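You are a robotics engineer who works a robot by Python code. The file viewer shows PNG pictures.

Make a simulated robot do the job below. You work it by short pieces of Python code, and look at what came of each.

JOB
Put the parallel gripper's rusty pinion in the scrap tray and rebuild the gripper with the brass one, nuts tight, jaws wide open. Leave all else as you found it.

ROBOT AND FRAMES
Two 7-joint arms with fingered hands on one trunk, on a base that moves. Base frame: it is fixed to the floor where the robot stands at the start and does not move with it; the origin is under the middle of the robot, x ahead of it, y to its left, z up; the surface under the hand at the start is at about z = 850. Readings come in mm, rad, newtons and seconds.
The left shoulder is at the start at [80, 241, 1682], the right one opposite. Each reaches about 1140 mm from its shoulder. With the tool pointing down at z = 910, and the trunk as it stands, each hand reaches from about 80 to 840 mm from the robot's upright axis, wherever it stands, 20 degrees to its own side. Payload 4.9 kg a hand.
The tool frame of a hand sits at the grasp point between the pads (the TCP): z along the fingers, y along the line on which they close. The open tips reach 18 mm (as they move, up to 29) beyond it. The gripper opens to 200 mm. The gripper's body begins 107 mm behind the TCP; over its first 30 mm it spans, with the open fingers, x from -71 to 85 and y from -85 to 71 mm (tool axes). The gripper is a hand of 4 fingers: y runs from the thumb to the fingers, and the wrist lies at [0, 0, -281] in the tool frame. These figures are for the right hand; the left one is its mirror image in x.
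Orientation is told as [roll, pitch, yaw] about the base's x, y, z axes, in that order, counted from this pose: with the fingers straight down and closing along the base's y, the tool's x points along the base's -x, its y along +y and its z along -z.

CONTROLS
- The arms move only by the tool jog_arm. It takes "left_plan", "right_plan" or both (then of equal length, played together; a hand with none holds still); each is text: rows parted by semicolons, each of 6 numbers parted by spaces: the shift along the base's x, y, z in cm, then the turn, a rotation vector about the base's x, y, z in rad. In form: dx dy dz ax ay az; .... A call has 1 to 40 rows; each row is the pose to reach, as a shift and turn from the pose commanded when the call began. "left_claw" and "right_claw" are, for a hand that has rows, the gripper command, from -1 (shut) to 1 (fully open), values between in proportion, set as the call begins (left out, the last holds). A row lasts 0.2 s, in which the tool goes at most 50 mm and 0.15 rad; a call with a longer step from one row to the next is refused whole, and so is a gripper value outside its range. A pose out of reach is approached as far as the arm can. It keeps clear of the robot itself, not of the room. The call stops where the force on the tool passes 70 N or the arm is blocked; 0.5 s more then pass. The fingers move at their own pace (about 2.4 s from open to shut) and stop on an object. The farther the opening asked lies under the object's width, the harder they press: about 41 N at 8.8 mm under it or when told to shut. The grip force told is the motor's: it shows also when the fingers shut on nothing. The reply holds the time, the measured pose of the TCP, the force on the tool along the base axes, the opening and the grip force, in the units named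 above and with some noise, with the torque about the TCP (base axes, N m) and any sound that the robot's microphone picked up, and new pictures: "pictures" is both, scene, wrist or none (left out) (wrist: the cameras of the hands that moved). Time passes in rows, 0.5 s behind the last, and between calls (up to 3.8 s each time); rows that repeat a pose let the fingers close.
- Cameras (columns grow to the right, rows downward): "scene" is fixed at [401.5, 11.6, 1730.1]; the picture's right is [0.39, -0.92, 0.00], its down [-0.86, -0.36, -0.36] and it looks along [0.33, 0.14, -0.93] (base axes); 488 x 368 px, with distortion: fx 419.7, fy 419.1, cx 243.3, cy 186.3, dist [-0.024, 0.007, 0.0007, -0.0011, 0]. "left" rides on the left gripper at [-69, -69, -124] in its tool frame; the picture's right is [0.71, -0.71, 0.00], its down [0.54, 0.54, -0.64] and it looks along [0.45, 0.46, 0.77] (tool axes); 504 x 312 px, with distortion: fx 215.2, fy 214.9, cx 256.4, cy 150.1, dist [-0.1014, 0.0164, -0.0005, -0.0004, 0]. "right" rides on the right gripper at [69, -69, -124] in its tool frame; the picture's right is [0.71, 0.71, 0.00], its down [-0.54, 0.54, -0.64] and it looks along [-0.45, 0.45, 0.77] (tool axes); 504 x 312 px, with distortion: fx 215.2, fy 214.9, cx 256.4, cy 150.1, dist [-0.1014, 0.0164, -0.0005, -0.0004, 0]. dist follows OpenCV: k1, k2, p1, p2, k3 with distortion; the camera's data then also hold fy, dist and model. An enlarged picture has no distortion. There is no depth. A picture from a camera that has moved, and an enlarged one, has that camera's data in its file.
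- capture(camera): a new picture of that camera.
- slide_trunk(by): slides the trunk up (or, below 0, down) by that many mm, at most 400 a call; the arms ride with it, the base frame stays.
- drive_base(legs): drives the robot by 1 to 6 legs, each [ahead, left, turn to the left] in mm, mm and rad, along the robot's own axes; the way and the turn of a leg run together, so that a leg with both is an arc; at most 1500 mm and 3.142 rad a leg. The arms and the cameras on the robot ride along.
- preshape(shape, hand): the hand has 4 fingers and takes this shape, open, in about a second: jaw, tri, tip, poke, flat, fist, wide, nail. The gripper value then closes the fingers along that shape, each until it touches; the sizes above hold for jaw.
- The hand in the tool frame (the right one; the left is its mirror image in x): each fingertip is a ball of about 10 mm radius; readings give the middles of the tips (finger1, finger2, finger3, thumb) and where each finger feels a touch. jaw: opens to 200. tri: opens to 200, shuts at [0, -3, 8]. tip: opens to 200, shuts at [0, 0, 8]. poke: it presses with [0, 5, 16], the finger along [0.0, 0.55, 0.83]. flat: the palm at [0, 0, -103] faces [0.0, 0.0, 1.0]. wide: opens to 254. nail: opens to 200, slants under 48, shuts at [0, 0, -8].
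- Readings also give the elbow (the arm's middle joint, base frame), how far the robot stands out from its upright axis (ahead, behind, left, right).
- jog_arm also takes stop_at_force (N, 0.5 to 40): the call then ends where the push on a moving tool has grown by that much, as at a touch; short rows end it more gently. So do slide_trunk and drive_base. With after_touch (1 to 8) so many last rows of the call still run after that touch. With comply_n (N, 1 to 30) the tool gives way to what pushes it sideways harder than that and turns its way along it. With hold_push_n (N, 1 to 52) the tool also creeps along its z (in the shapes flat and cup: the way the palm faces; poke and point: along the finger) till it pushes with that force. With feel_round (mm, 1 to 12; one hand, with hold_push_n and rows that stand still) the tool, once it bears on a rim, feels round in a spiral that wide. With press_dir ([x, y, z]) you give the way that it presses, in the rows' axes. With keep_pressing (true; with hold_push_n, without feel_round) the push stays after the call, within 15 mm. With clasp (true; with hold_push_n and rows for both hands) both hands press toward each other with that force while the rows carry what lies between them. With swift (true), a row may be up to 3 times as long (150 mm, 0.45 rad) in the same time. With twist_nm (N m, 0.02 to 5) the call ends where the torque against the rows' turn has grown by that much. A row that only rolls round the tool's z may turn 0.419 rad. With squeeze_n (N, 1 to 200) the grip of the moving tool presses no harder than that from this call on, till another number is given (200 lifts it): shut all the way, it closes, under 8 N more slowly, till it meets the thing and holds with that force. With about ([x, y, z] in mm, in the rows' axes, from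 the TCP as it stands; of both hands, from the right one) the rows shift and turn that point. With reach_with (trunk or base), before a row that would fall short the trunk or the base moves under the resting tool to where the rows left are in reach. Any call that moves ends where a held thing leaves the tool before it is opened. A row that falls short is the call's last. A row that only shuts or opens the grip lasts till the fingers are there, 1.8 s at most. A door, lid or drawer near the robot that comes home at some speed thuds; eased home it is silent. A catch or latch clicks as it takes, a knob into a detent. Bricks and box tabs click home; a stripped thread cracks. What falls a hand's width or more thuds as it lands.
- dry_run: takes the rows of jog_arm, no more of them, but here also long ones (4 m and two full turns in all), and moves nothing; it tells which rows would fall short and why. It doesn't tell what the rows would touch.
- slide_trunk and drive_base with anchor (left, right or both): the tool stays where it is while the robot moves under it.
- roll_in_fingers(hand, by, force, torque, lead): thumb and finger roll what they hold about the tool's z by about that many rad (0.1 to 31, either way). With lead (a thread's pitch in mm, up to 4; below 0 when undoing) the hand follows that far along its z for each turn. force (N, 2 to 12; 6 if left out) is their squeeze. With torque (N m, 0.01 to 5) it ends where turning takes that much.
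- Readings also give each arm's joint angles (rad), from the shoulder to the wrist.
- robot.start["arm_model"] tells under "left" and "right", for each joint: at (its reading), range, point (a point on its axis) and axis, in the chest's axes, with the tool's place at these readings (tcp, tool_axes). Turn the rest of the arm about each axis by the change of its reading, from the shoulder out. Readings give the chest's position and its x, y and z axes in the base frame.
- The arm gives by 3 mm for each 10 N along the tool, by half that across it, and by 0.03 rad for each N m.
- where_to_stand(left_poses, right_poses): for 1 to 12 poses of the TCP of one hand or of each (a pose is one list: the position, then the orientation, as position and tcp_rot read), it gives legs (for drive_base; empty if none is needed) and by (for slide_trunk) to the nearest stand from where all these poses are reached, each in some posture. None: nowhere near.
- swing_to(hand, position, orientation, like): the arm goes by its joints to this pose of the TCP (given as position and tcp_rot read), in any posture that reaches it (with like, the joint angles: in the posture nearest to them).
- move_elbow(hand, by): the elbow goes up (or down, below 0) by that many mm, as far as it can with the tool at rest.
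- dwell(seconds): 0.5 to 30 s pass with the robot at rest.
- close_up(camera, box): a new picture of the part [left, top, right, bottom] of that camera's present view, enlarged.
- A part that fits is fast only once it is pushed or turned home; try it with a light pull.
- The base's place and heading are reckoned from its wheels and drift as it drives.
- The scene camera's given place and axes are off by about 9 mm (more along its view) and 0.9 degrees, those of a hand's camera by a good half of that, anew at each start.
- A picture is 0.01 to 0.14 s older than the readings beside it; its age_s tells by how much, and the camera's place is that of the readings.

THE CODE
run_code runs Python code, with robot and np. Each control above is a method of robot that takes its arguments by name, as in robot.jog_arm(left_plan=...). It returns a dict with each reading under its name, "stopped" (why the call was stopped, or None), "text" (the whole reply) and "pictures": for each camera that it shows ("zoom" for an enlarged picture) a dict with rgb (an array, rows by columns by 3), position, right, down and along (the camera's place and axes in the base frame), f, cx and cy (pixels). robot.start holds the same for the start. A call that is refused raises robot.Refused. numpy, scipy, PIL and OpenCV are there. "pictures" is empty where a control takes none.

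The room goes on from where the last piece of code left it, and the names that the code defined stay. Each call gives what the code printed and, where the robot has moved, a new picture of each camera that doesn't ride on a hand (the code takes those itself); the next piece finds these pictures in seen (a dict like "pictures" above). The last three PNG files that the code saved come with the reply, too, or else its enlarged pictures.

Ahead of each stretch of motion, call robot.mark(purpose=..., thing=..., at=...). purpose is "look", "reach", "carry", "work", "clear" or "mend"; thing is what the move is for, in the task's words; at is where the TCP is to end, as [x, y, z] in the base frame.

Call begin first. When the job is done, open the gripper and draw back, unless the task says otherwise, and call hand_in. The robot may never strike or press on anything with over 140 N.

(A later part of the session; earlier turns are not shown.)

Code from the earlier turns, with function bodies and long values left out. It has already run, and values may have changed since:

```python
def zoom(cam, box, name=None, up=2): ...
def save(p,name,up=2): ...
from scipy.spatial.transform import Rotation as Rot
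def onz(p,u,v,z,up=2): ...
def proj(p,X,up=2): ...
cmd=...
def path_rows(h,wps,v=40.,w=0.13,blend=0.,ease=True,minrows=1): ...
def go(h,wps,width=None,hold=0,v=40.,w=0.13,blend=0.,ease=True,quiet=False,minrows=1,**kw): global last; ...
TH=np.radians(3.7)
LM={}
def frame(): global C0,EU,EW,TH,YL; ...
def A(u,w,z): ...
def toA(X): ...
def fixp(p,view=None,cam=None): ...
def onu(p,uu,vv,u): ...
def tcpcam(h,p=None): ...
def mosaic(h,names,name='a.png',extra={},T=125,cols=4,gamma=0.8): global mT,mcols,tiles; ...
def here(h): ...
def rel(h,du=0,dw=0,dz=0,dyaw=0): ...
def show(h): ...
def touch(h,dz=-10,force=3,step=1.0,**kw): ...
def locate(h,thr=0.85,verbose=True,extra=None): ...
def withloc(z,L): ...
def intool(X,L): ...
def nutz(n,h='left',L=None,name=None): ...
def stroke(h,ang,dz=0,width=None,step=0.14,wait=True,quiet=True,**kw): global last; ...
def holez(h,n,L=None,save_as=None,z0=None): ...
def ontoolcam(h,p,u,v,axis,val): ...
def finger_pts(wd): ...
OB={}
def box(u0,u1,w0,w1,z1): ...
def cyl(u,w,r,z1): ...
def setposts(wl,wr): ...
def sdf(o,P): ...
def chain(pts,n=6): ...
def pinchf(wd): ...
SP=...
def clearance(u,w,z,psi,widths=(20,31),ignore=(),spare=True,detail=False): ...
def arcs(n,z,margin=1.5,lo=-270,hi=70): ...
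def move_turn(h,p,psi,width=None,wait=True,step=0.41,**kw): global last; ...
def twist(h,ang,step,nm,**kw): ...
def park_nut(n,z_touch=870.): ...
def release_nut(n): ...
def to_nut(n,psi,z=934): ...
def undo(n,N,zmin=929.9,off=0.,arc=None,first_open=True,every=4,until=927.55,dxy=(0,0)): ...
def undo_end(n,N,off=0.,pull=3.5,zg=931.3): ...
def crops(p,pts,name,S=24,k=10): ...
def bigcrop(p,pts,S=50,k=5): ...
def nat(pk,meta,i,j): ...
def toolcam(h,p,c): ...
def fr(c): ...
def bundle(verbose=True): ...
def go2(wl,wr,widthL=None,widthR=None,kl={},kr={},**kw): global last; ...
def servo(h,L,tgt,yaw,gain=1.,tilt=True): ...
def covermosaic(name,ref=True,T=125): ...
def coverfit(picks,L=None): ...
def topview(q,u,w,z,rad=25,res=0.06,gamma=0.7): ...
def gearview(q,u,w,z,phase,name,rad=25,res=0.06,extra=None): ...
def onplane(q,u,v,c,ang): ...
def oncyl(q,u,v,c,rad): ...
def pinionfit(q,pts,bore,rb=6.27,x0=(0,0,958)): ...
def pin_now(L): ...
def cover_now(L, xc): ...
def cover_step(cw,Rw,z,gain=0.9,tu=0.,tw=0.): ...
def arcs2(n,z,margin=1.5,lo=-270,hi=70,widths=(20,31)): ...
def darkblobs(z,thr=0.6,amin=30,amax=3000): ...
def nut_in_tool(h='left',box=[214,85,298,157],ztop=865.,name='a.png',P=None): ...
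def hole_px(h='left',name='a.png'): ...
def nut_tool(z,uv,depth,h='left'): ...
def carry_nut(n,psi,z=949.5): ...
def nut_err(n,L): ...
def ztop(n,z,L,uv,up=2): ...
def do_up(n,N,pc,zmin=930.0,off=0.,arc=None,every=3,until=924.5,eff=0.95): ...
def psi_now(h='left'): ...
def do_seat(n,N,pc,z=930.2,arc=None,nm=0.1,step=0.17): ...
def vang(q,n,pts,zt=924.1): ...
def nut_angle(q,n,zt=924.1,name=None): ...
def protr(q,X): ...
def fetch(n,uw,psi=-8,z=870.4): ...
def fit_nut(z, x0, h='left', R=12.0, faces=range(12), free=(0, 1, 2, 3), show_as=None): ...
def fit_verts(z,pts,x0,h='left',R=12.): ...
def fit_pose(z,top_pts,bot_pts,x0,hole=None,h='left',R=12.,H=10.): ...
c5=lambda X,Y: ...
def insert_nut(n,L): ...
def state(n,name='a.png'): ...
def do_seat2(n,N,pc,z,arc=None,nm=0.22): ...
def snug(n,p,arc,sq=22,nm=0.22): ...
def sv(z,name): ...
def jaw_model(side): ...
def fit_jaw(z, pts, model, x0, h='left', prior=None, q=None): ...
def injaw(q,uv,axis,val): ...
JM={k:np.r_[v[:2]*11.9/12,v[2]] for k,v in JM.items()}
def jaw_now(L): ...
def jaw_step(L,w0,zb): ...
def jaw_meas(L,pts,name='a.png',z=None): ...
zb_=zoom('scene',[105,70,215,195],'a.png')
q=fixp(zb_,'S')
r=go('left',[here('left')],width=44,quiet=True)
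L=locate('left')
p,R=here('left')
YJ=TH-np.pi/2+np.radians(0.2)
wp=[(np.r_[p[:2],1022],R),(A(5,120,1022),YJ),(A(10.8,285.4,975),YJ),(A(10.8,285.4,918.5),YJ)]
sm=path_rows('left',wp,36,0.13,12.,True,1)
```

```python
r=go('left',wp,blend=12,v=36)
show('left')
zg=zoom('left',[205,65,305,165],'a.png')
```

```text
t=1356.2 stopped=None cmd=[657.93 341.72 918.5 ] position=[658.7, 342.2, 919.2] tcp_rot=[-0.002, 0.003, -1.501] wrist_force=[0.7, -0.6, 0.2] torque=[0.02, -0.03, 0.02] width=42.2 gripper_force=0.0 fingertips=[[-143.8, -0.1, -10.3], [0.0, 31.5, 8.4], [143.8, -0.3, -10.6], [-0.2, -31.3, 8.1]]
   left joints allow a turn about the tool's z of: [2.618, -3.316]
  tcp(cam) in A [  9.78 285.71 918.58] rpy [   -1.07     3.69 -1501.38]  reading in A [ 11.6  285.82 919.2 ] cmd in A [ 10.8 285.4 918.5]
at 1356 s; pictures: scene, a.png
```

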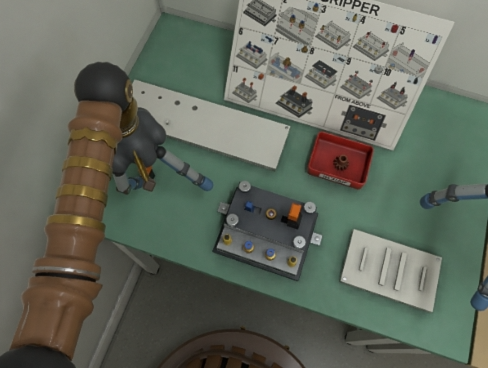

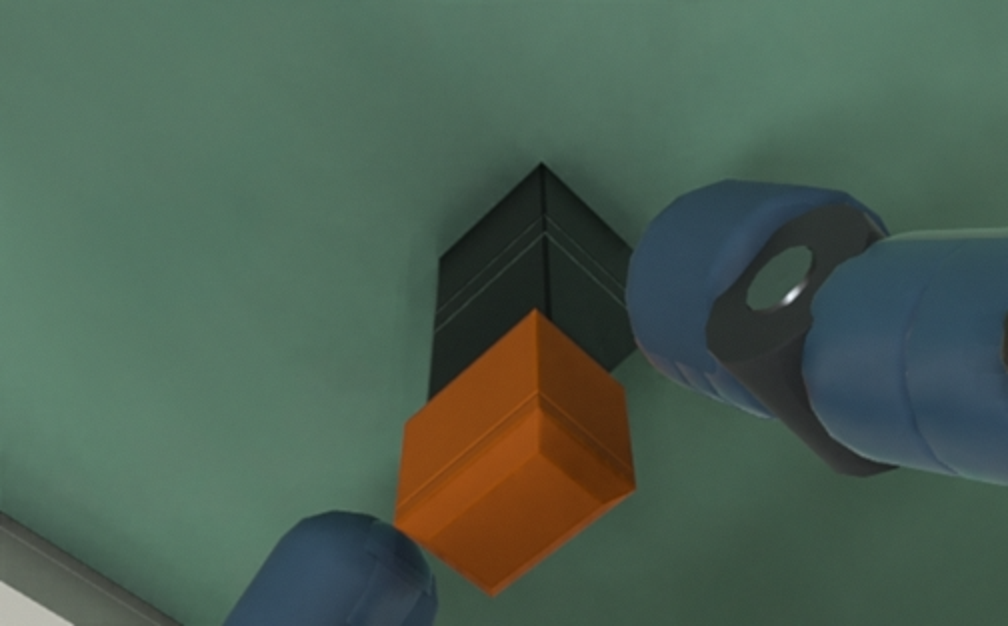

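```python
T,RT=tcpcam('left',zg);Tz=(T[2]+919.2+918.5)/3
tilt=np.degrees((RT.inv()*Rot.from_euler('z',RT.as_euler('xyz')[2])).as_rotvec());print(tilt,T[2])
pts=dict(bNR=(542,162),tNR=(546,232),bFR=(439,259),tFR=(434,333))
x,res,(pj,Rj)=fit_jaw(zg,pts,JM,[0,0,-67,0,0,90],prior=(np.array([0,0,851.0-Tz,tilt[0],tilt[1],90]),np.array([9,9,.15,.1,.1,2])));print(x,res)
Pj=T+RT.apply(pj);RJ=RT*Rj;print(toA(Pj),toA(T))
q=fixp(zg,cam='left')
PADL={}
for k,uv,u in [('pNR',(535,309),-12.3),('pNL',(624,386),-12.3),('uNL',(635,489),-12.3),('uNR',(539,413),-12.3),('pFR',(406,421),12.3),('uFR',(395,525),12.3),('uFL',(492,597),12.3)]:
    PADL[k]=injaw(q,uv,0,u);print(k,PADL[k])
```

```text
[ 0.06 -0.21 -0.  ] 918.5815463277131
[ -4.52  -0.55 -67.78   0.1   -0.21  90.09] [ 0.5 -0.5 -0.3  0.3  0.7 -0.9 -0.8  1.  -0.5 -0.1 -0.1  0.4  0.   0. ]
[  9.13 290.47 850.82] [  9.78 285.71 918.58]
pNR [-12.3  -15.04  49.89]
pNL [-12.3    1.9   49.48]
uNL [-12.3    1.63  72.06]
uNR [-12.3  -14.87  72.92]
pFR [ 12.3  -14.99  49.66]
uFR [ 12.3  -15.    71.89]
uFL [12.3   1.66 72.18]
at 1356 s; pictures: none, as the robot has not moved
```

```python
r=go('left',[rel('left',-1.2,-1.8,0)],quiet=True);show('left')
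zg1=zoom('left',[205,65,305,165],'b.png')
r=go('left',[here('left')],width=0,squeeze_n=25)
zg2=zoom('left',[205,65,305,165],'a.png')
```

```text
tcp(cam) in A [  9.72 282.74 918.01] rpy [   -2.48     4.08 -1502.92]  reading in A [  8.66 283.71 916.7 ] cmd in A [  9.6 283.6 918.5]
t=1358.3 stopped=None cmd=[656.85 339.85 918.5 ] position=[655.9, 340.0, 916.8] tcp_rot=[-0.002, 0.003, -1.501] wrist_force=[0.3, -0.4, 0.0] torque=[0.0, 0.02, 0.01] width=21.4 gripper_force=24.6 fingertips=[[-126.3, 0.4, 1.9], [1.0, 19.4, 7.7], [127.8, -0.2, 0.6], [0.0, -18.1, 6.7]]
   left_mean force: [0.07, 0.25, 0.05]
   left_touch: [-, [0.2, 12.9, 8.1], -, [0.5, -11.9, 6.5]]
   left joints allow a turn about the tool's z of: [2.618, -3.316]
at 1358 s; pictures: scene, b.png, a.png
```

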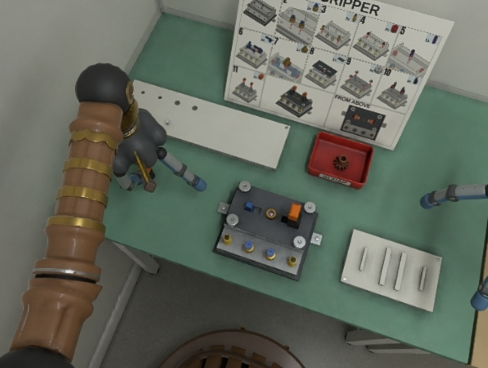

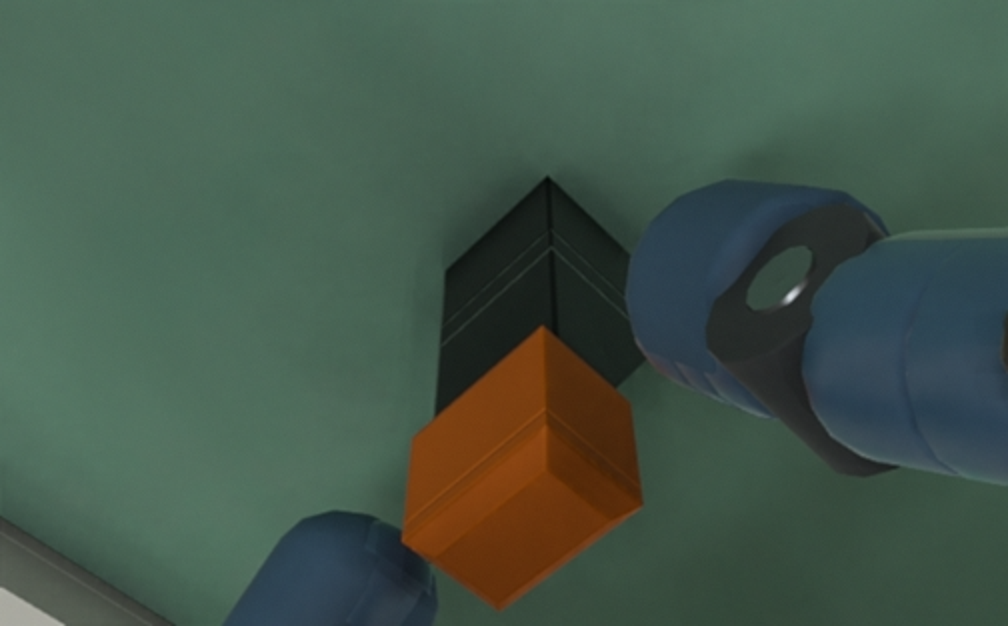

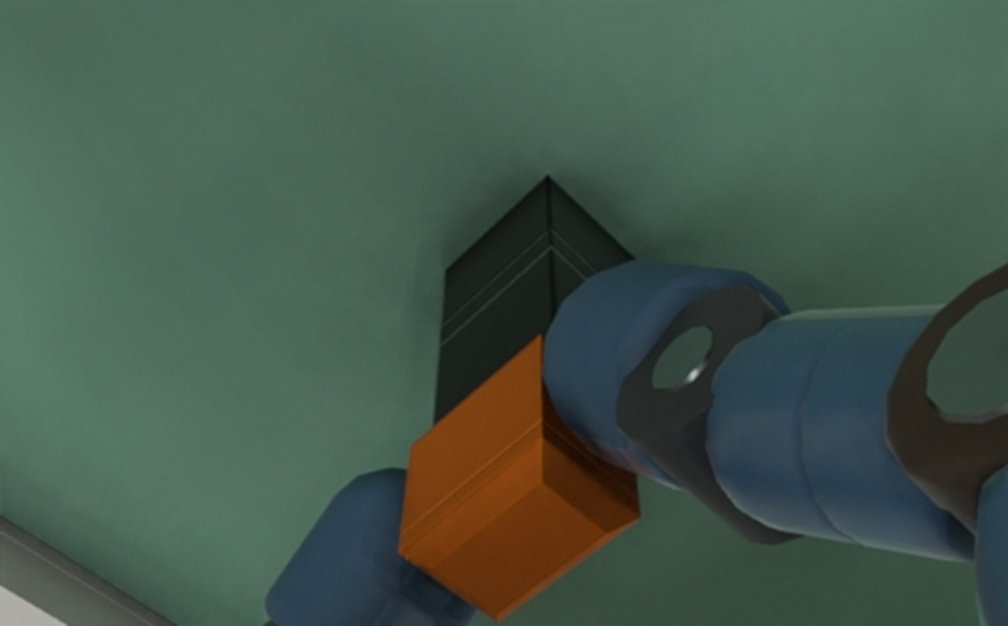

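```python
robot.mark(purpose='carry', thing='left jaw', at=list(A(0,41.6,981)))
r=go('left',[rel('left',0,0,4.5)],v=2.5)
zg3=zoom('left',[205,65,305,165],'a.png')
```

```text
t=1359.4 stopped=None cmd=[656.85 339.85 923.  ] position=[656.5, 340.1, 922.9] tcp_rot=[-0.002, 0.003, -1.499] wrist_force=[0.3, 0.6, -1.5] torque=[-0.04, 0.0, 0.03] width=21.4 gripper_force=24.7 fingertips=[[-126.9, -0.5, 2.0], [1.0, 19.4, 7.7], [124.8, 0.3, 3.8], [0.0, -18.1, 6.7]]
   left_touch: [-, [0.6, 13.3, 8.0], -, [-0.2, -11.4, 7.3]]
   left joints allow a turn about the tool's z of: [2.618, -3.316]
at 1359 s; pictures: scene, a.png
```

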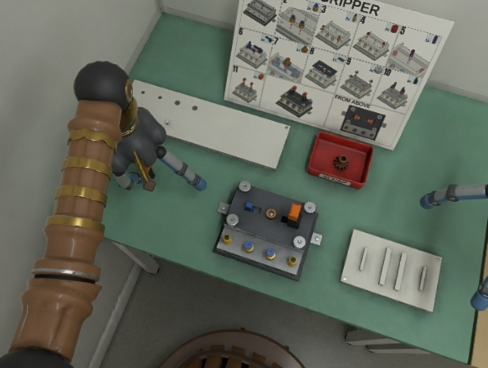

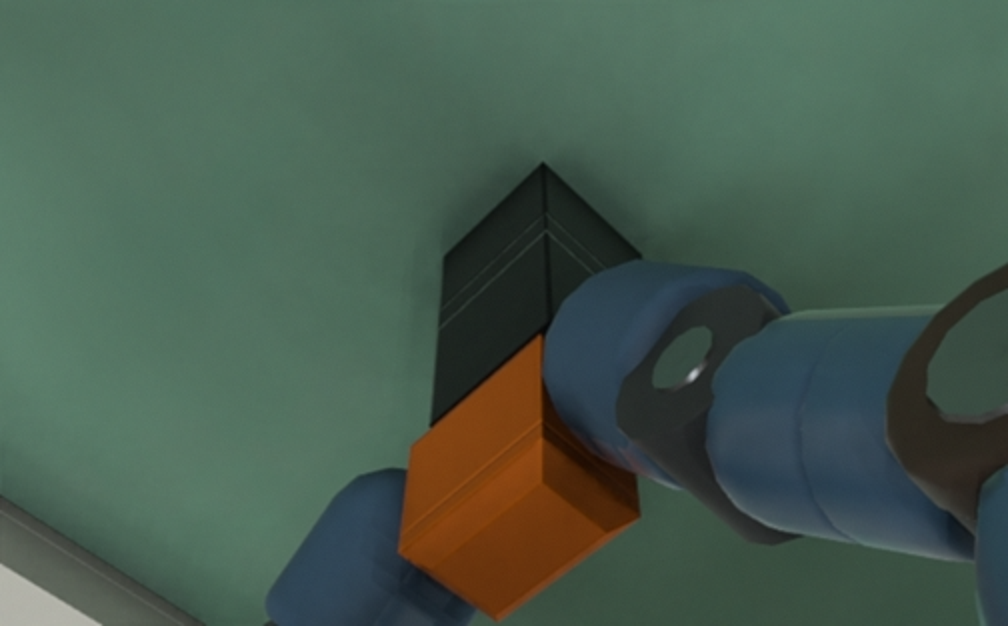

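```python
robot.mark(purpose='mend', thing='left jaw pad', at=list(cmd['left']['p']-[0,0,5.5]))
r=touch('left',dz=-14,force=8,step=1.0)
zg4=zoom('left',[205,65,305,165],'a.png')
```

```text
t=1362.5 stopped=stopped in row 13 (left hand): the force on the tool changed by as much as was asked; the commanded pose now lies on the row's line, as far along as the tool got cmd=[656.85 339.85 909.  ] position=[657.7, 340.2, 915.0] tcp_rot=[-0.002, 0.003, -1.499] wrist_force=[-1.1, 0.3, 1.8] torque=[-0.02, -0.03, 0.02] width=21.3 gripper_force=24.8 fingertips=[[-127.2, 0.2, 0.8], [0.9, 19.9, 6.4], [124.8, 0.3, 3.8], [0.0, -18.1, 6.7]]
   left_touch: [-, [0.1, 12.3, 7.6], -, [-0.2, -12.0, 7.3]]
   left joints allow a turn about the tool's z of: [2.618, -3.316]
   stopped in row 13 (left hand): the force on the tool changed by as much as was asked; the commanded pose now lies on the row's line, as far along as the tool got
at 1362 s; pictures: scene, a.png
```

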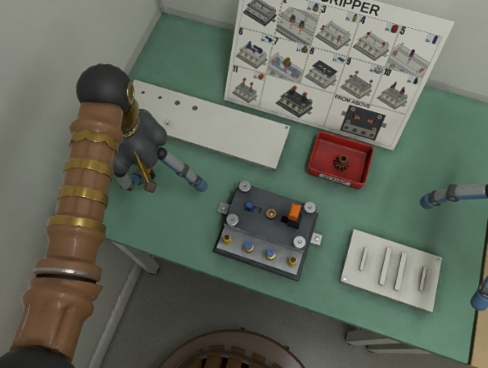

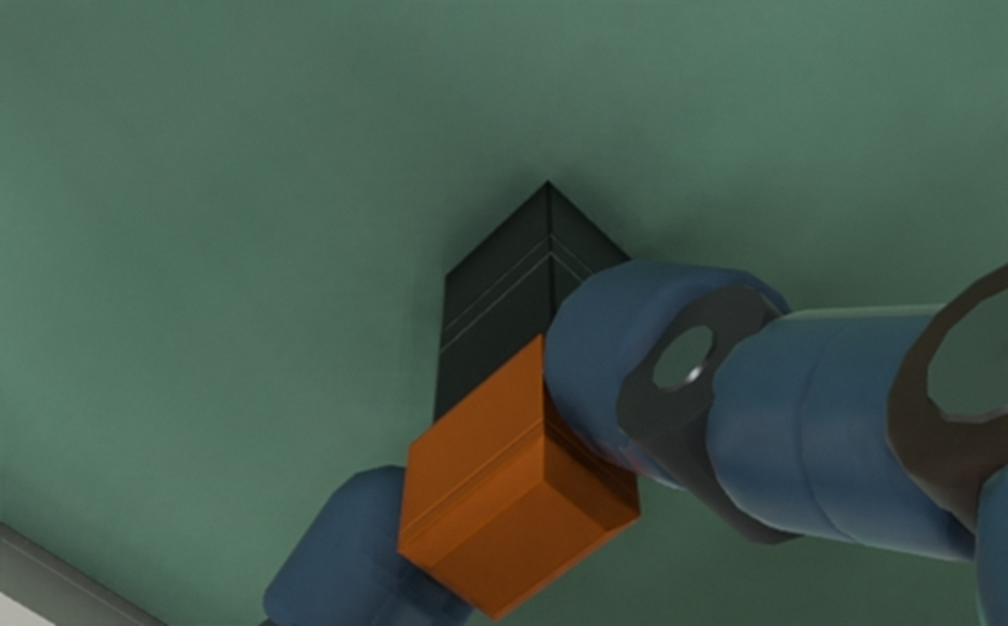

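```python
q=fixp(zb_,'S');pb=toA(onz(q,533,319,865.8));print(pb,onu(q,529,307,pb[0]))
OB2=dict(peg=cyl(pb[0],pb[1],4.2,880),board=box(122,238,25,425,865.9))
def clr(OBx,u,w,z,psi,widths,SPs):
    ex=np.array([np.cos(psi),np.sin(psi)]);ey=np.array([-np.sin(psi),np.cos(psi)]);out={}
    P=[np.c_[[u,w]+s*f[:,:1]*ey,z-f[:,1]] for wd in widths for f in [pinchf(wd)] for s in (1,-1)]+[np.c_[[u,w]+s*f[:,:1]*ex,z-f[:,1]] for f in SPs for s in (1,-1)]
    P=np.vstack(P);return {k:round(float(sdf(o,P).min()-12.7),1) for k,o in OBx.items()}
for ps in (0,-4,-6):
    print(ps,[clr(OB2,9.5,290.5,880.3,np.radians(ps),(21,42),[f]) for f in SP])
OB3={k:OB[k] for k in OB if k.startswith(('nut','yel','blue','hub'))};OB3['jawR']=box(-12.5,12.5,-60,-32.5,987.8)
for wd in (21,34,38): print(wd,clr(OB3,0,48.2,913.3+29.3,np.radians(-4),(wd,),SP))
```

```text
[149.93 299.94 865.8 ] [149.93 299.98 875.12]
0 [{'peg': 7.4, 'board': -3.8}, {'peg': 2.2, 'board': 14.7}, {'peg': -4.6, 'board': 3.7}]
-4 [{'peg': 11.9, 'board': -3.8}, {'peg': 8.2, 'board': 14.7}, {'peg': 3.5, 'board': 3.7}]
-6 [{'peg': 14.8, 'board': -3.8}, {'peg': 12.1, 'board': 14.7}, {'peg': 7.9, 'board': 3.7}]
21 {'hub': 9.0, 'yelL': 32.4, 'yelbL': 32.3, 'blueL': 41.8, 'yelR': 96.7, 'yelbR': 96.3, 'blueR': 70.2, 'nutNR': 70.3, 'nutFL': 14.7, 'nutNL': 17.6, 'nutFR': 72.7, 'jawR': 8.4}
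34 {'hub': 4.6, 'yelL': 32.4, 'yelbL': 32.3, 'blueL': 41.8, 'yelR': 92.6, 'yelbR': 91.4, 'blueR': 67.0, 'nutNR': 65.5, 'nutFL': 15.0, 'nutNL': 18.6, 'nutFR': 68.2, 'jawR': 3.0}
38 {'hub': 3.6, 'yelL': 32.4, 'yelbL': 32.3, 'blueL': 41.8, 'yelR': 91.1, 'yelbR': 89.9, 'blueR': 66.1, 'nutNR': 64.0, 'nutFL': 15.2, 'nutNL': 19.1, 'nutFR': 66.7, 'jawR': 1.3}
at 1362 s; pictures: none, as the robot has not moved
```

```python
r=go('left',[here('left')],width=48,quiet=True);print(r['left_wrist_force'],r['left_width'],r['stopped'])
Ts=[tcpcam('left') for k in range(3)];cmd['left']['p']=np.mean([t[0] for t in Ts]+[np.array(r['left_position'])],0);print(toA(cmd['left']['p']))
zg5=zoom('left',[205,65,305,165],'b.png')
robot.mark(purpose='mend', thing='left jaw', at=list(A(9.6,290.3,881)))
YW=TH+np.radians(-3.5)
wp=[(A(9.6,286.5,910),YW),(A(9.6,290.0,897),YW),(A(9.6,290.0,881),YW)]
if not r['stopped']:
    r=go('left',wp,blend=5,v=12,w=0.14)
    show('left')
    zg=zoom('left',[200,85,310,195],'a.png')
```

```text
[0.0, 0.1, -0.6] 47.0 None
[ 10.09 283.82 915.29]
t=1367.3 stopped=None cmd=[656.43 346.24 881.  ] position=[655.3, 346.7, 881.4] tcp_rot=[0.0, 0.0, 0.004] wrist_force=[0.2, -0.8, 0.7] torque=[-0.01, 0.0, -0.01] width=47.0 gripper_force=0.0 fingertips=[[-144.9, 0.0, -13.1], [0.2, 33.7, 7.6], [145.8, 0.2, -12.7], [0.0, -34.1, 8.5]]
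   left joints allow a turn about the tool's z of: [4.189, -1.745]
  tcp(cam) in A [  9.43 290.   881.08] rpy [-0.43  0.11  4.7 ]  reading in A [  8.5  290.54 881.4 ] cmd in A [  9.6 290.  881. ]
at 1367 s; pictures: scene, b.png, a.png
```

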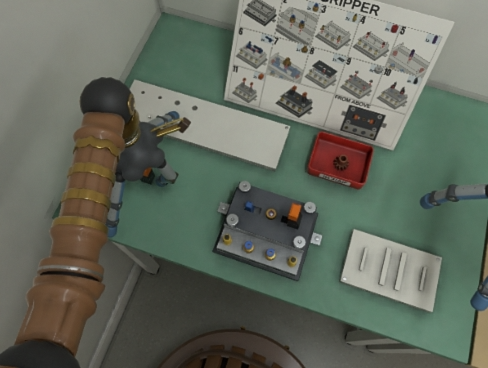

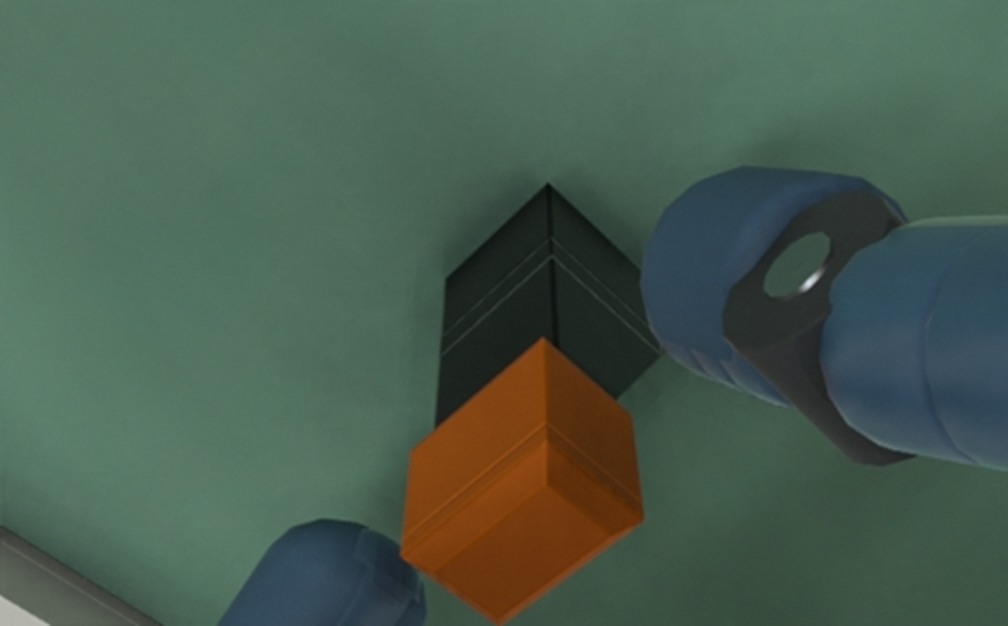

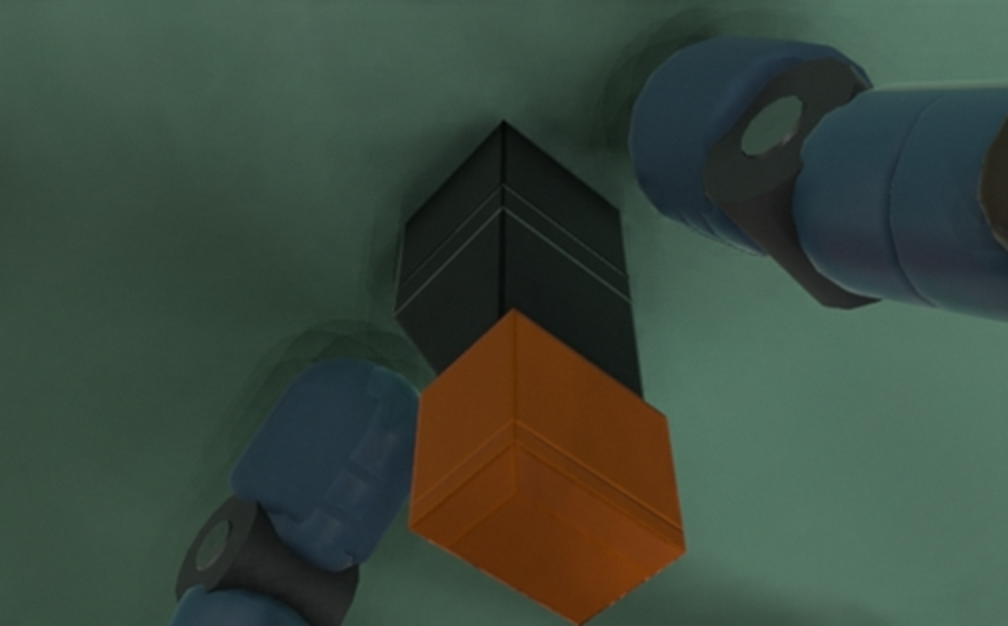

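```python
T,RT=tcpcam('left',zg);Tz=(T[2]+881.4+881.0)/3
tilt=np.degrees((RT.inv()*Rot.from_euler('z',RT.as_euler('xyz')[2])).as_rotvec())
pts=dict(bFR=(504,120),tFR=(503,208),bFL=(405,226),tFL=(394,316),bNR=(620,211),tNR=(632,300))
x,res,(pj,Rj)=fit_jaw(zg,pts,JM,[0,0,-30,0,0,3],prior=(np.array([0,0,851.0-Tz,tilt[0],tilt[1],3.5]),np.array([9,9,.15,.1,.1,2])));print(x,res)
x_pre=x.copy()
d=RT.apply(pj)*[1,1,0];print('offset',d@EU,d@EW)
assert np.hypot(*d[:2])<2.0
r=go('left',[here('left')],width=0,squeeze_n=30)
zg2=zoom('left',[200,85,310,195],'b.png')
robot.mark(purpose='carry', thing='left jaw', at=list(A(0,48.2,942.5)))
r=go('left',[rel('left',0,0,25)],v=12)
zg3=zoom('left',[200,85,310,195],'a.png')
```

```text
[  0.81   0.55 -30.23   0.09   0.     4.52] [-0.5  0.1 -0.7 -0.7  0.4 -1.5 -0.4  1.1  0.8 -1.   0.5  2.   0.1  0.1 -0.5  0.6  0.1  0.5]
offset 0.83498128120312 0.4912248710101802
t=1369.0 stopped=None cmd=[656.43 346.24 881.  ] position=[655.4, 346.7, 881.4] tcp_rot=[0.0, 0.0, 0.004] wrist_force=[0.4, -0.2, -0.8] torque=[0.0, 0.02, -0.01] width=21.0 gripper_force=29.8 fingertips=[[-134.3, 0.4, -4.2], [0.4, 18.6, 6.6], [132.4, 0.3, -1.8], [0.0, -17.0, 7.4]]
   left_mean force: [0.01, -0.13, 0.26]
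   left_touch: [-, [0.3, 13.2, 7.5], -, [-0.1, -10.7, 7.3]]
   left joints allow a turn about the tool's z of: [4.189, -1.745]
t=1370.3 stopped=None cmd=[656.43 346.24 906.  ] position=[656.4, 346.0, 906.1] tcp_rot=[0.0, 0.0, 0.004] wrist_force=[-0.4, -0.5, -0.9] torque=[-0.01, 0.01, -0.01] width=21.1 gripper_force=30.5 fingertips=[[-116.5, -0.2, 6.2], [0.4, 18.6, 6.6], [115.8, -0.4, 5.9], [0.0, -17.0, 7.4]]
   left_touch: [-, [0.0, 13.2, 7.6], -, [-0.3, -11.1, 6.1]]
   left joints allow a turn about the tool's z of: [4.189, -1.745]
at 1370 s; pictures: scene, b.png, a.png
```

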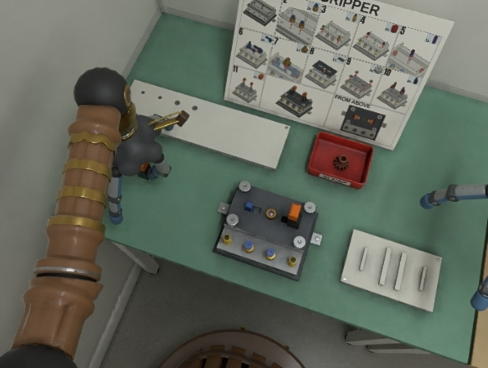

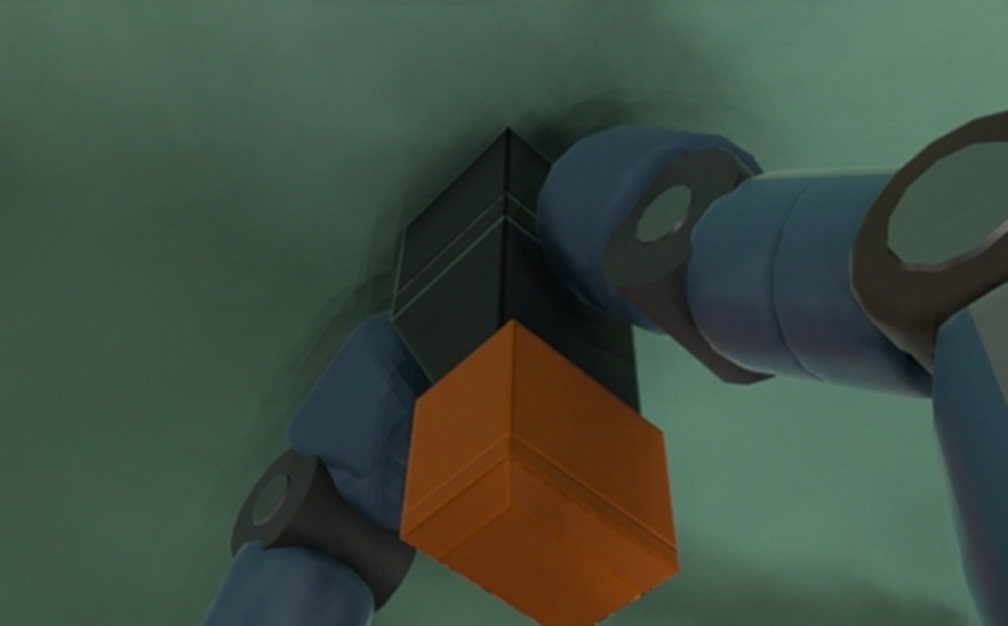

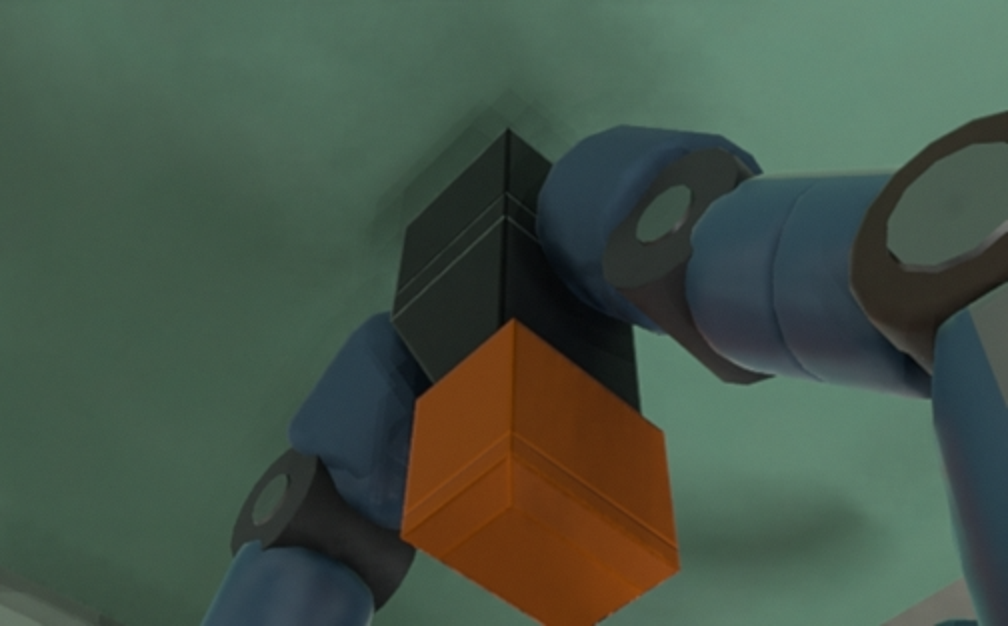

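```python
T,RT=tcpcam('left',zg);Pj=T+RT.apply(pj);RJ=RT*Rj;q=fixp(zg,cam='left');JML=dict(JM)
for k,uv,u in [('pFR',(513,308),12.3),('pFL',(420,392),12.3),('uFL',(409,527),12.3),('uFR',(515,443),12.3),('pNR',(667,416),-12.3),('uNR',(686,550),-12.3)]:
    JML[k]=injaw(q,uv,0,u);print(k,JML[k])
pts=dict(bFR=(508,129),tFR=(505,217),bFL=(405,231),tFL=(391,319),pFR=(513,319),pFL=(416,400),pNR=(665,433),uFL=(402,538),uNR=(680,570),uFR=(511,457))
x,res,(pj,Rj)=fit_jaw(zg3,pts,JML,x_pre,prior=(x_pre+[0,0,0.5,0,0,0],np.array([9,9,.5,3,3,9])));print(x,res)
def jaw_target(w0,zb):
    Rn=Rot.from_euler('z',TH)*Rj.inv();return (A(0,w0,zb)-Rn.apply(pj),Rn)
tp,Rn=jaw_target(48.2,936.5);print(toA(tp),np.degrees(Rn.as_euler('xyz')))
p,R=here('left')
wp=[(np.r_[p[:2],975],R),(np.r_[tp[:2],982],Rn),(tp,Rn)]
sm=path_rows('left',wp,30,0.13,14.,True,1);print(np.round([toA(s[0]) for s in sm]))
print([clr(OB3,*toA(s[0]),np.radians(0),(21,),SP[:1])['jawR'] for s in sm[-5:]])
```

```text
pFR [ 12.3  -14.55  49.19]
pFL [12.3   2.89 48.49]
uFL [12.3   2.62 70.94]
uFR [ 12.3  -14.88  71.98]
pNR [-12.3  -14.71  49.95]
uNR [-12.3  -14.62  71.63]
[  0.31   0.84 -28.68  -0.45   0.66   2.67] [ 0.2 -0.7 -0.2 -0.3  0.6 -1.9  0.2  3.6  0.3  0.6  0.3  0.2 -1.4 -0.3 -0.4 -0.8 -0.7 -0.7  1.1  0.1 -0.1  0.   2.1 -0.2  0.2 -0.2]
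[ -0.69  47.16 965.17] [ 0.45 -0.66  1.07]
[[ 10. 290. 916.]
 [ 10. 290. 935.]
 [ 10. 290. 964.]
 [  9. 267. 976.]
 [  7. 238. 977.]
 [  6. 209. 977.]
 [  5. 180. 978.]
 [  4. 151. 979.]
 [  2. 122. 980.]
 [  1.  93. 981.]
 [  0.  64. 982.]
 [ -1.  47. 975.]
 [ -1.  47. 965.]]
[89.6, 64.2, 41.1, 23.9, 18.2]
at 1370 s; pictures: none, as the robot has not moved
```

```python
r=go('left',wp,blend=14,v=30)
zh_=zoom('left',[200,85,310,195],'a.png')
L=locate('left');print(jaw_now(L))
p=robot.capture(camera='left')['pictures']['left'];save(p,'b.png')
```

```text
t=1373.3 stopped=None cmd=[662.03 103.25 965.17] position=[661.5, 102.6, 964.7] tcp_rot=[0.006, -0.009, 0.016] wrist_force=[-0.6, 0.2, -0.9] torque=[0.0, 0.01, 0.01] width=21.1 gripper_force=30.2 fingertips=[[-116.5, -0.2, 6.2], [0.4, 18.6, 6.6], [115.7, -0.4, 7.2], [0.0, -17.0, 7.4]]
   left_touch: [-, [-0.1, 12.6, 7.1], -, [0.0, -10.1, 7.1]]
   left joints allow a turn about the tool's z of: [4.712, -1.222]
  loc [ -1.69  47.81 963.87] rpy [  8.23 -10.84  13.21] cmd [ -0.69  47.16 965.17] {'yelL': 0.9, 'h4': 0.2, 'sNR': 0.4}
(array([ -1.02,  48.86, 935.2 ]), array([ 0.02,  0.04, -0.31]))
at 1373 s; pictures: scene, a.png, b.png
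```

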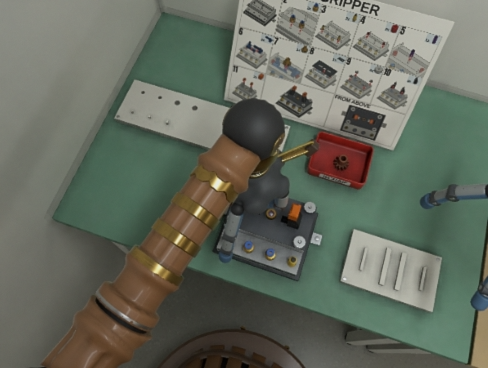

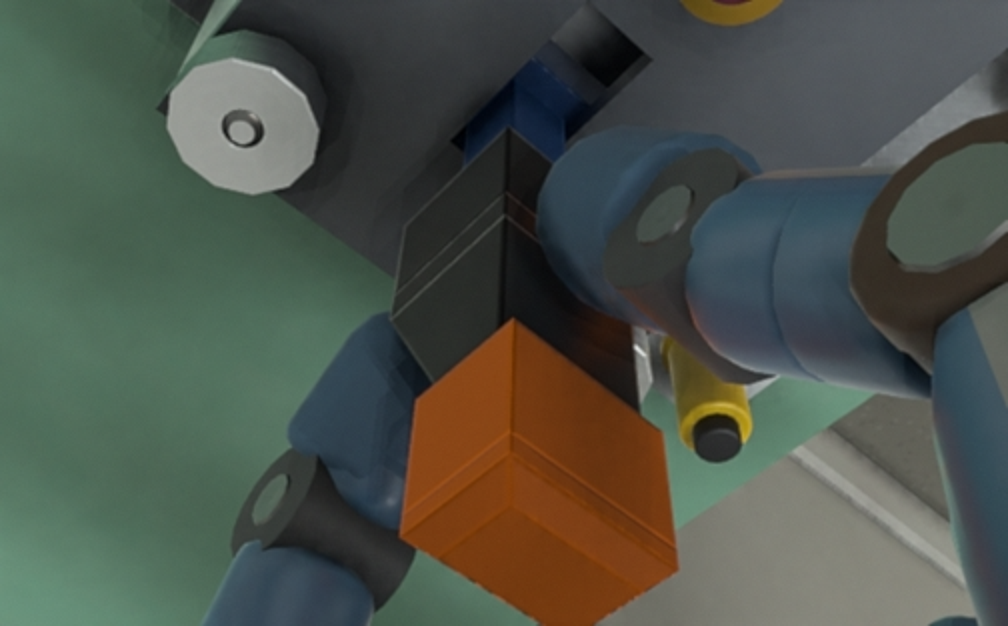

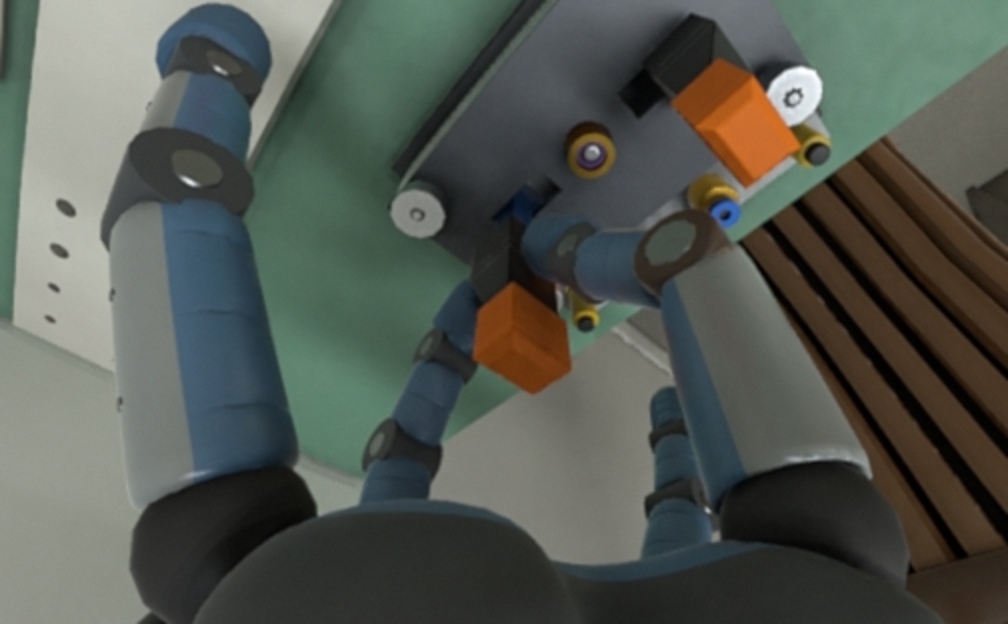

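```python
mosaic('left',['sFL','sNR','hub','yelR','blueR','yelL','h3','h4'],'a.png')
zpost=zoom('left',[236,90,276,130],'b.png')
```

```text
at 1373 s; pictures: a.png, b.png
```

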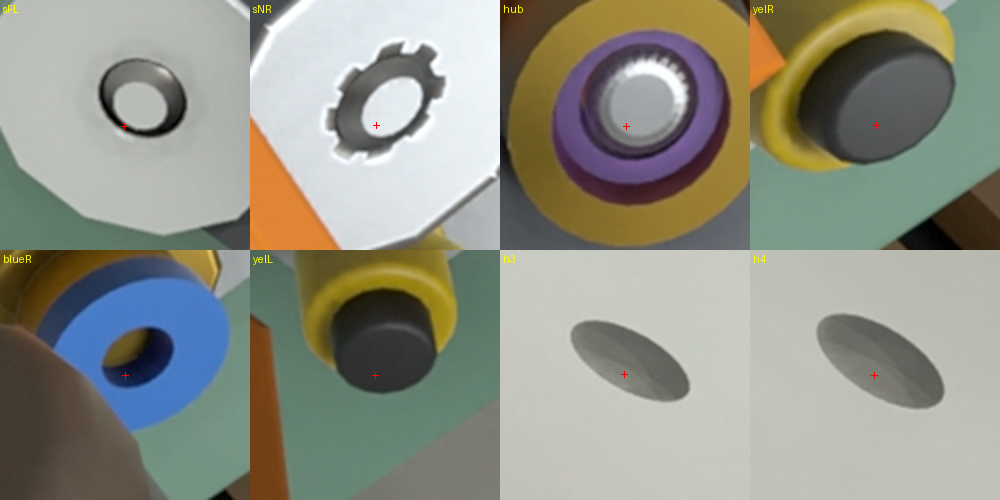

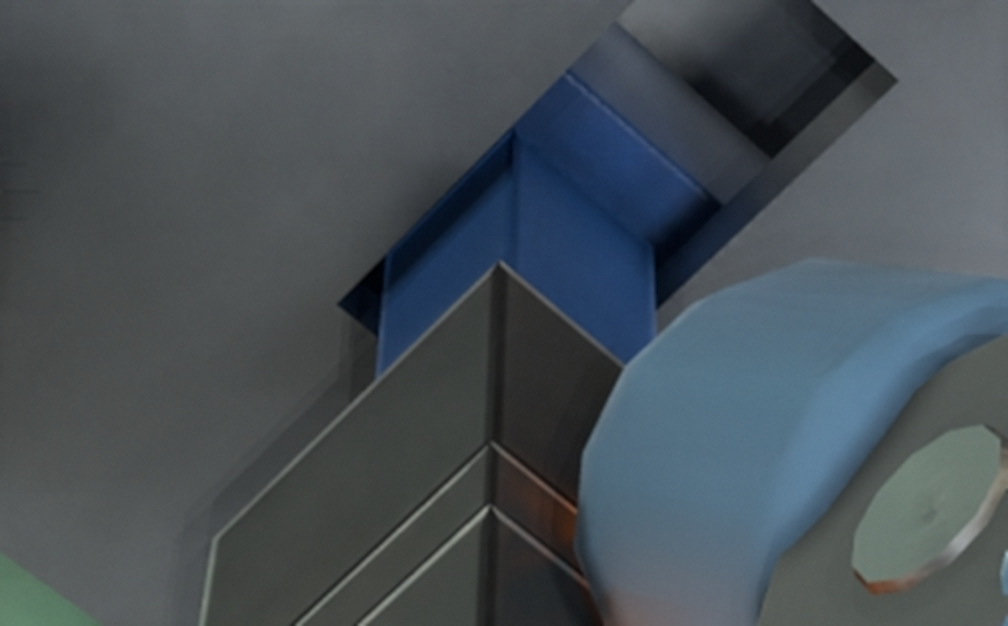

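```python
L=locate('left',extra=dict(sFL=(139,107),sNR=(392,106),hub=(639,105),yelR=(891,107),blueR=(138,357),yelL=(385,358),h3=(630,361),h4=(880,361)))
q=withloc(zpost,L);ws=[]
for nm,uv,u,dw in [('FL',(385,270),6,-6),('FL',(377,370),6,-6),('FR',(516,200),6,6),('NR',(654,260),-6,6),('NR',(656,325),-6,6)]:
    X=onu(q,*uv,u);ws.append(X[1]+dw);print(nm,X,'post w',round(X[1]+dw,2))
print(np.mean(ws),jaw_now(L))
Tq,RTq=tcpcam('left',zpost);qq=fixp(zpost,cam='left')
for n,uv in dict(bFR=(500,261),tFR=(490,506),bFL=(213,539)).items(): print(n,proj(qq,Tq+RTq.apply(Rj.apply(JM[n])+pj))-np.array(uv))
```

```text
loc [ -1.34  47.72 964.35] rpy [ 7.29 -9.62 13.67] cmd [ -0.69  47.16 965.17] {'yelL': 0.5, 'h4': 0.3, 'sNR': 0.8, 'sFL': 0.9, 'hub': 1.0, 'yelR': 0.6, 'blueR': 0.7, 'h3': 0.2}
FL [  6.    54.03 905.77] post w 48.03
FL [  6.    53.94 918.36] post w 47.94
FR [  6.    41.53 914.32] post w 47.53
NR [ -6.    42.02 905.89] post w 48.02
NR [ -6.    42.07 914.06] post w 48.07
47.918342714698966 (array([ -0.7 ,  48.74, 935.68]), array([-0.03,  0.11, -0.29]))
bFR [-0.99  7.07]
tFR [-0.26  5.65]
bFL [3.22 6.9 ]
at 1373 s; pictures: 7388_zoom.png, 7389_zoom.png, 7390_zoom.png
```

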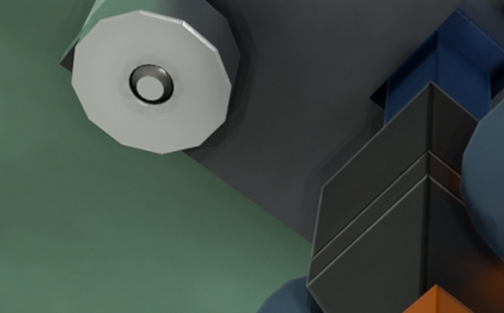

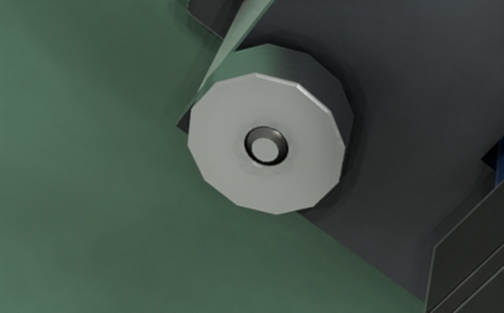

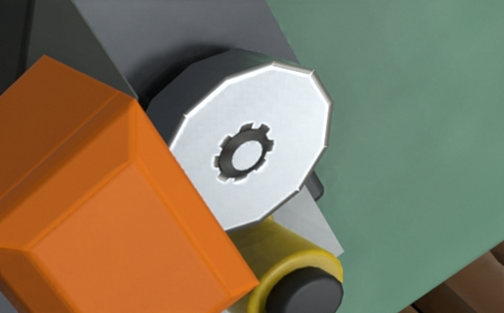

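```python
pj=pj+np.array([0.1,-0.1,-0.4])
r=go('left',[jaw_step(L,47.95,932.9)],v=2,quiet=True)
L=locate('left');print(jaw_now(L),r['left_wrist_force'])
zpost=zoom('left',[236,90,276,130],'b.png')
```

```text
loc [ -0.08  47.33 962.  ] rpy [ 8.43 -7.38 22.24] cmd [ -0.13  46.46 962.79] {'blueR': 1.0, 'yelL': 0.4, 'h1': 0.8, 'h4': 0.5, 'yelR': 0.4, 'sFL': 0.6, 'sNR': 0.8, 'h3': 0.4}
(array([  0.59,  48.29, 932.93]), array([0.04, 0.23, 0.2 ])) [0.3, -0.1, -0.8]
at 1374 s; pictures: scene, b.png
```

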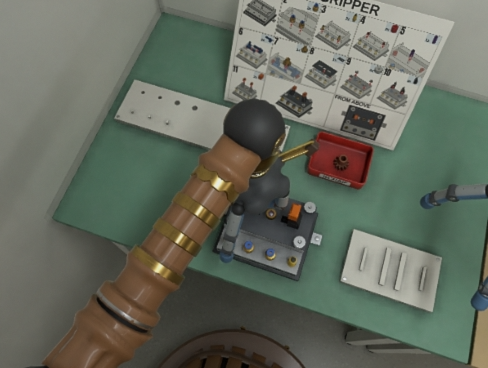

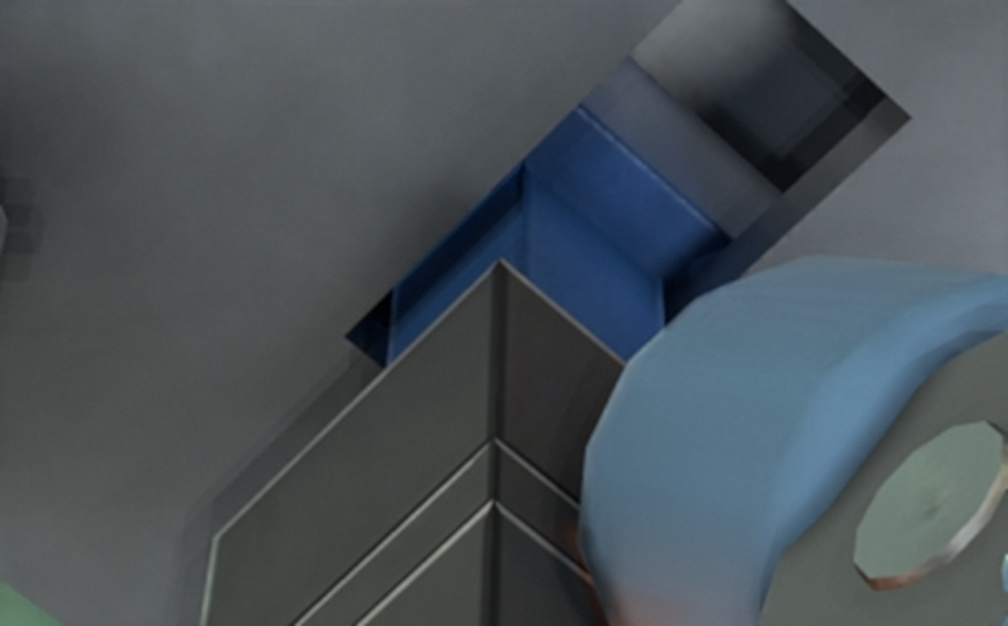

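```python
q=withloc(zpost,L)
for nm,uv,u,dw in [('FL',(394,295),6,-6),('FL',(388,360),6,-6),('FR',(526,230),6,6),('NR',(664,300),-6,6)]:
    X=onu(q,*uv,u);print(nm,X,'post w',round(X[1]+dw,2))
zb=jaw_now(L)[0][2]
a=toA(onz(q,501,259,zb));b=toA(onz(q,214,538,zb));print(a,b,'centre',(a+b)/2-[11.95,0,0],np.linalg.norm(a-b),np.degrees(np.arctan2(*(b-a)[[1,0]]))-90)
c=toA(onz(q,620,360,zb));print(c)
```

```text
FL [  6.    54.06 904.93] post w 48.06
FL [  6.    54.13 912.93] post w 48.13
FR [  6.    41.67 913.57] post w 47.67
NR [ -6.    42.08 906.65] post w 48.08
[ 12.59  36.21 932.93] [ 12.65  60.21 932.93] centre [  0.67  48.21 932.93] 24.004054557892193 -0.12517369347075658
[  3.76  36.31 932.93]
at 1374 s; pictures: none, as the robot has not moved
```

```python
w1=rel('left',-0.55,-0.15,-0.4);w2=(w1[0]+[0,0,-24],w1[1])
r=go('left',[w1,w2],v=1.3,ease=False,stop_at_force=5)
L=locate('left');print(jaw_now(L))
if r['stopped']: cmd['left']['p'][2]=L['T'][2]
zh_=zoom('left',[200,85,310,195],'a.png')
p=robot.capture(camera='left')['pictures']['left'];save(p,'b.png')
```

```text
t=1378.3 stopped=stopped in row 19 (left hand): the force on the tool changed by as much as was asked; the commanded pose now lies on the row's line, as far along as the tool got cmd=[662.09 102.39 938.39] position=[661.2, 101.6, 942.9] tcp_rot=[0.006, -0.009, 0.022] wrist_force=[-0.5, 0.4, 1.7] torque=[0.01, 0.04, -0.02] width=20.7 gripper_force=29.7 fingertips=[[-116.5, -0.2, 6.2], [0.4, 18.6, 6.6], [115.7, -0.4, 7.2], [0.6, -18.0, 6.8]]
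   left_touch: [-, [0.3, 13.8, 6.9], -, [-0.1, -10.5, 7.9]]
   left joints allow a turn about the tool's z of: [4.887, -1.222]
   heard: snap
   stopped in row 19 (left hand): the force on the tool changed by as much as was asked; the commanded pose now lies on the row's line, as far along as the tool got
  loc [ -0.22  46.26 942.88] rpy [ 7.99 -7.46 21.71] cmd [ -0.68  46.31 938.39] {'yelL': 0.3, 'h1': 1.0, 'h4': 0.4, 'sFL': 0.1, 'sNR': 0.1, 'h3': 0.3}
(array([  0.45,  47.2 , 913.82]), array([0.02, 0.23, 0.17]))
at 1378 s; pictures: scene, a.png, b.png
```

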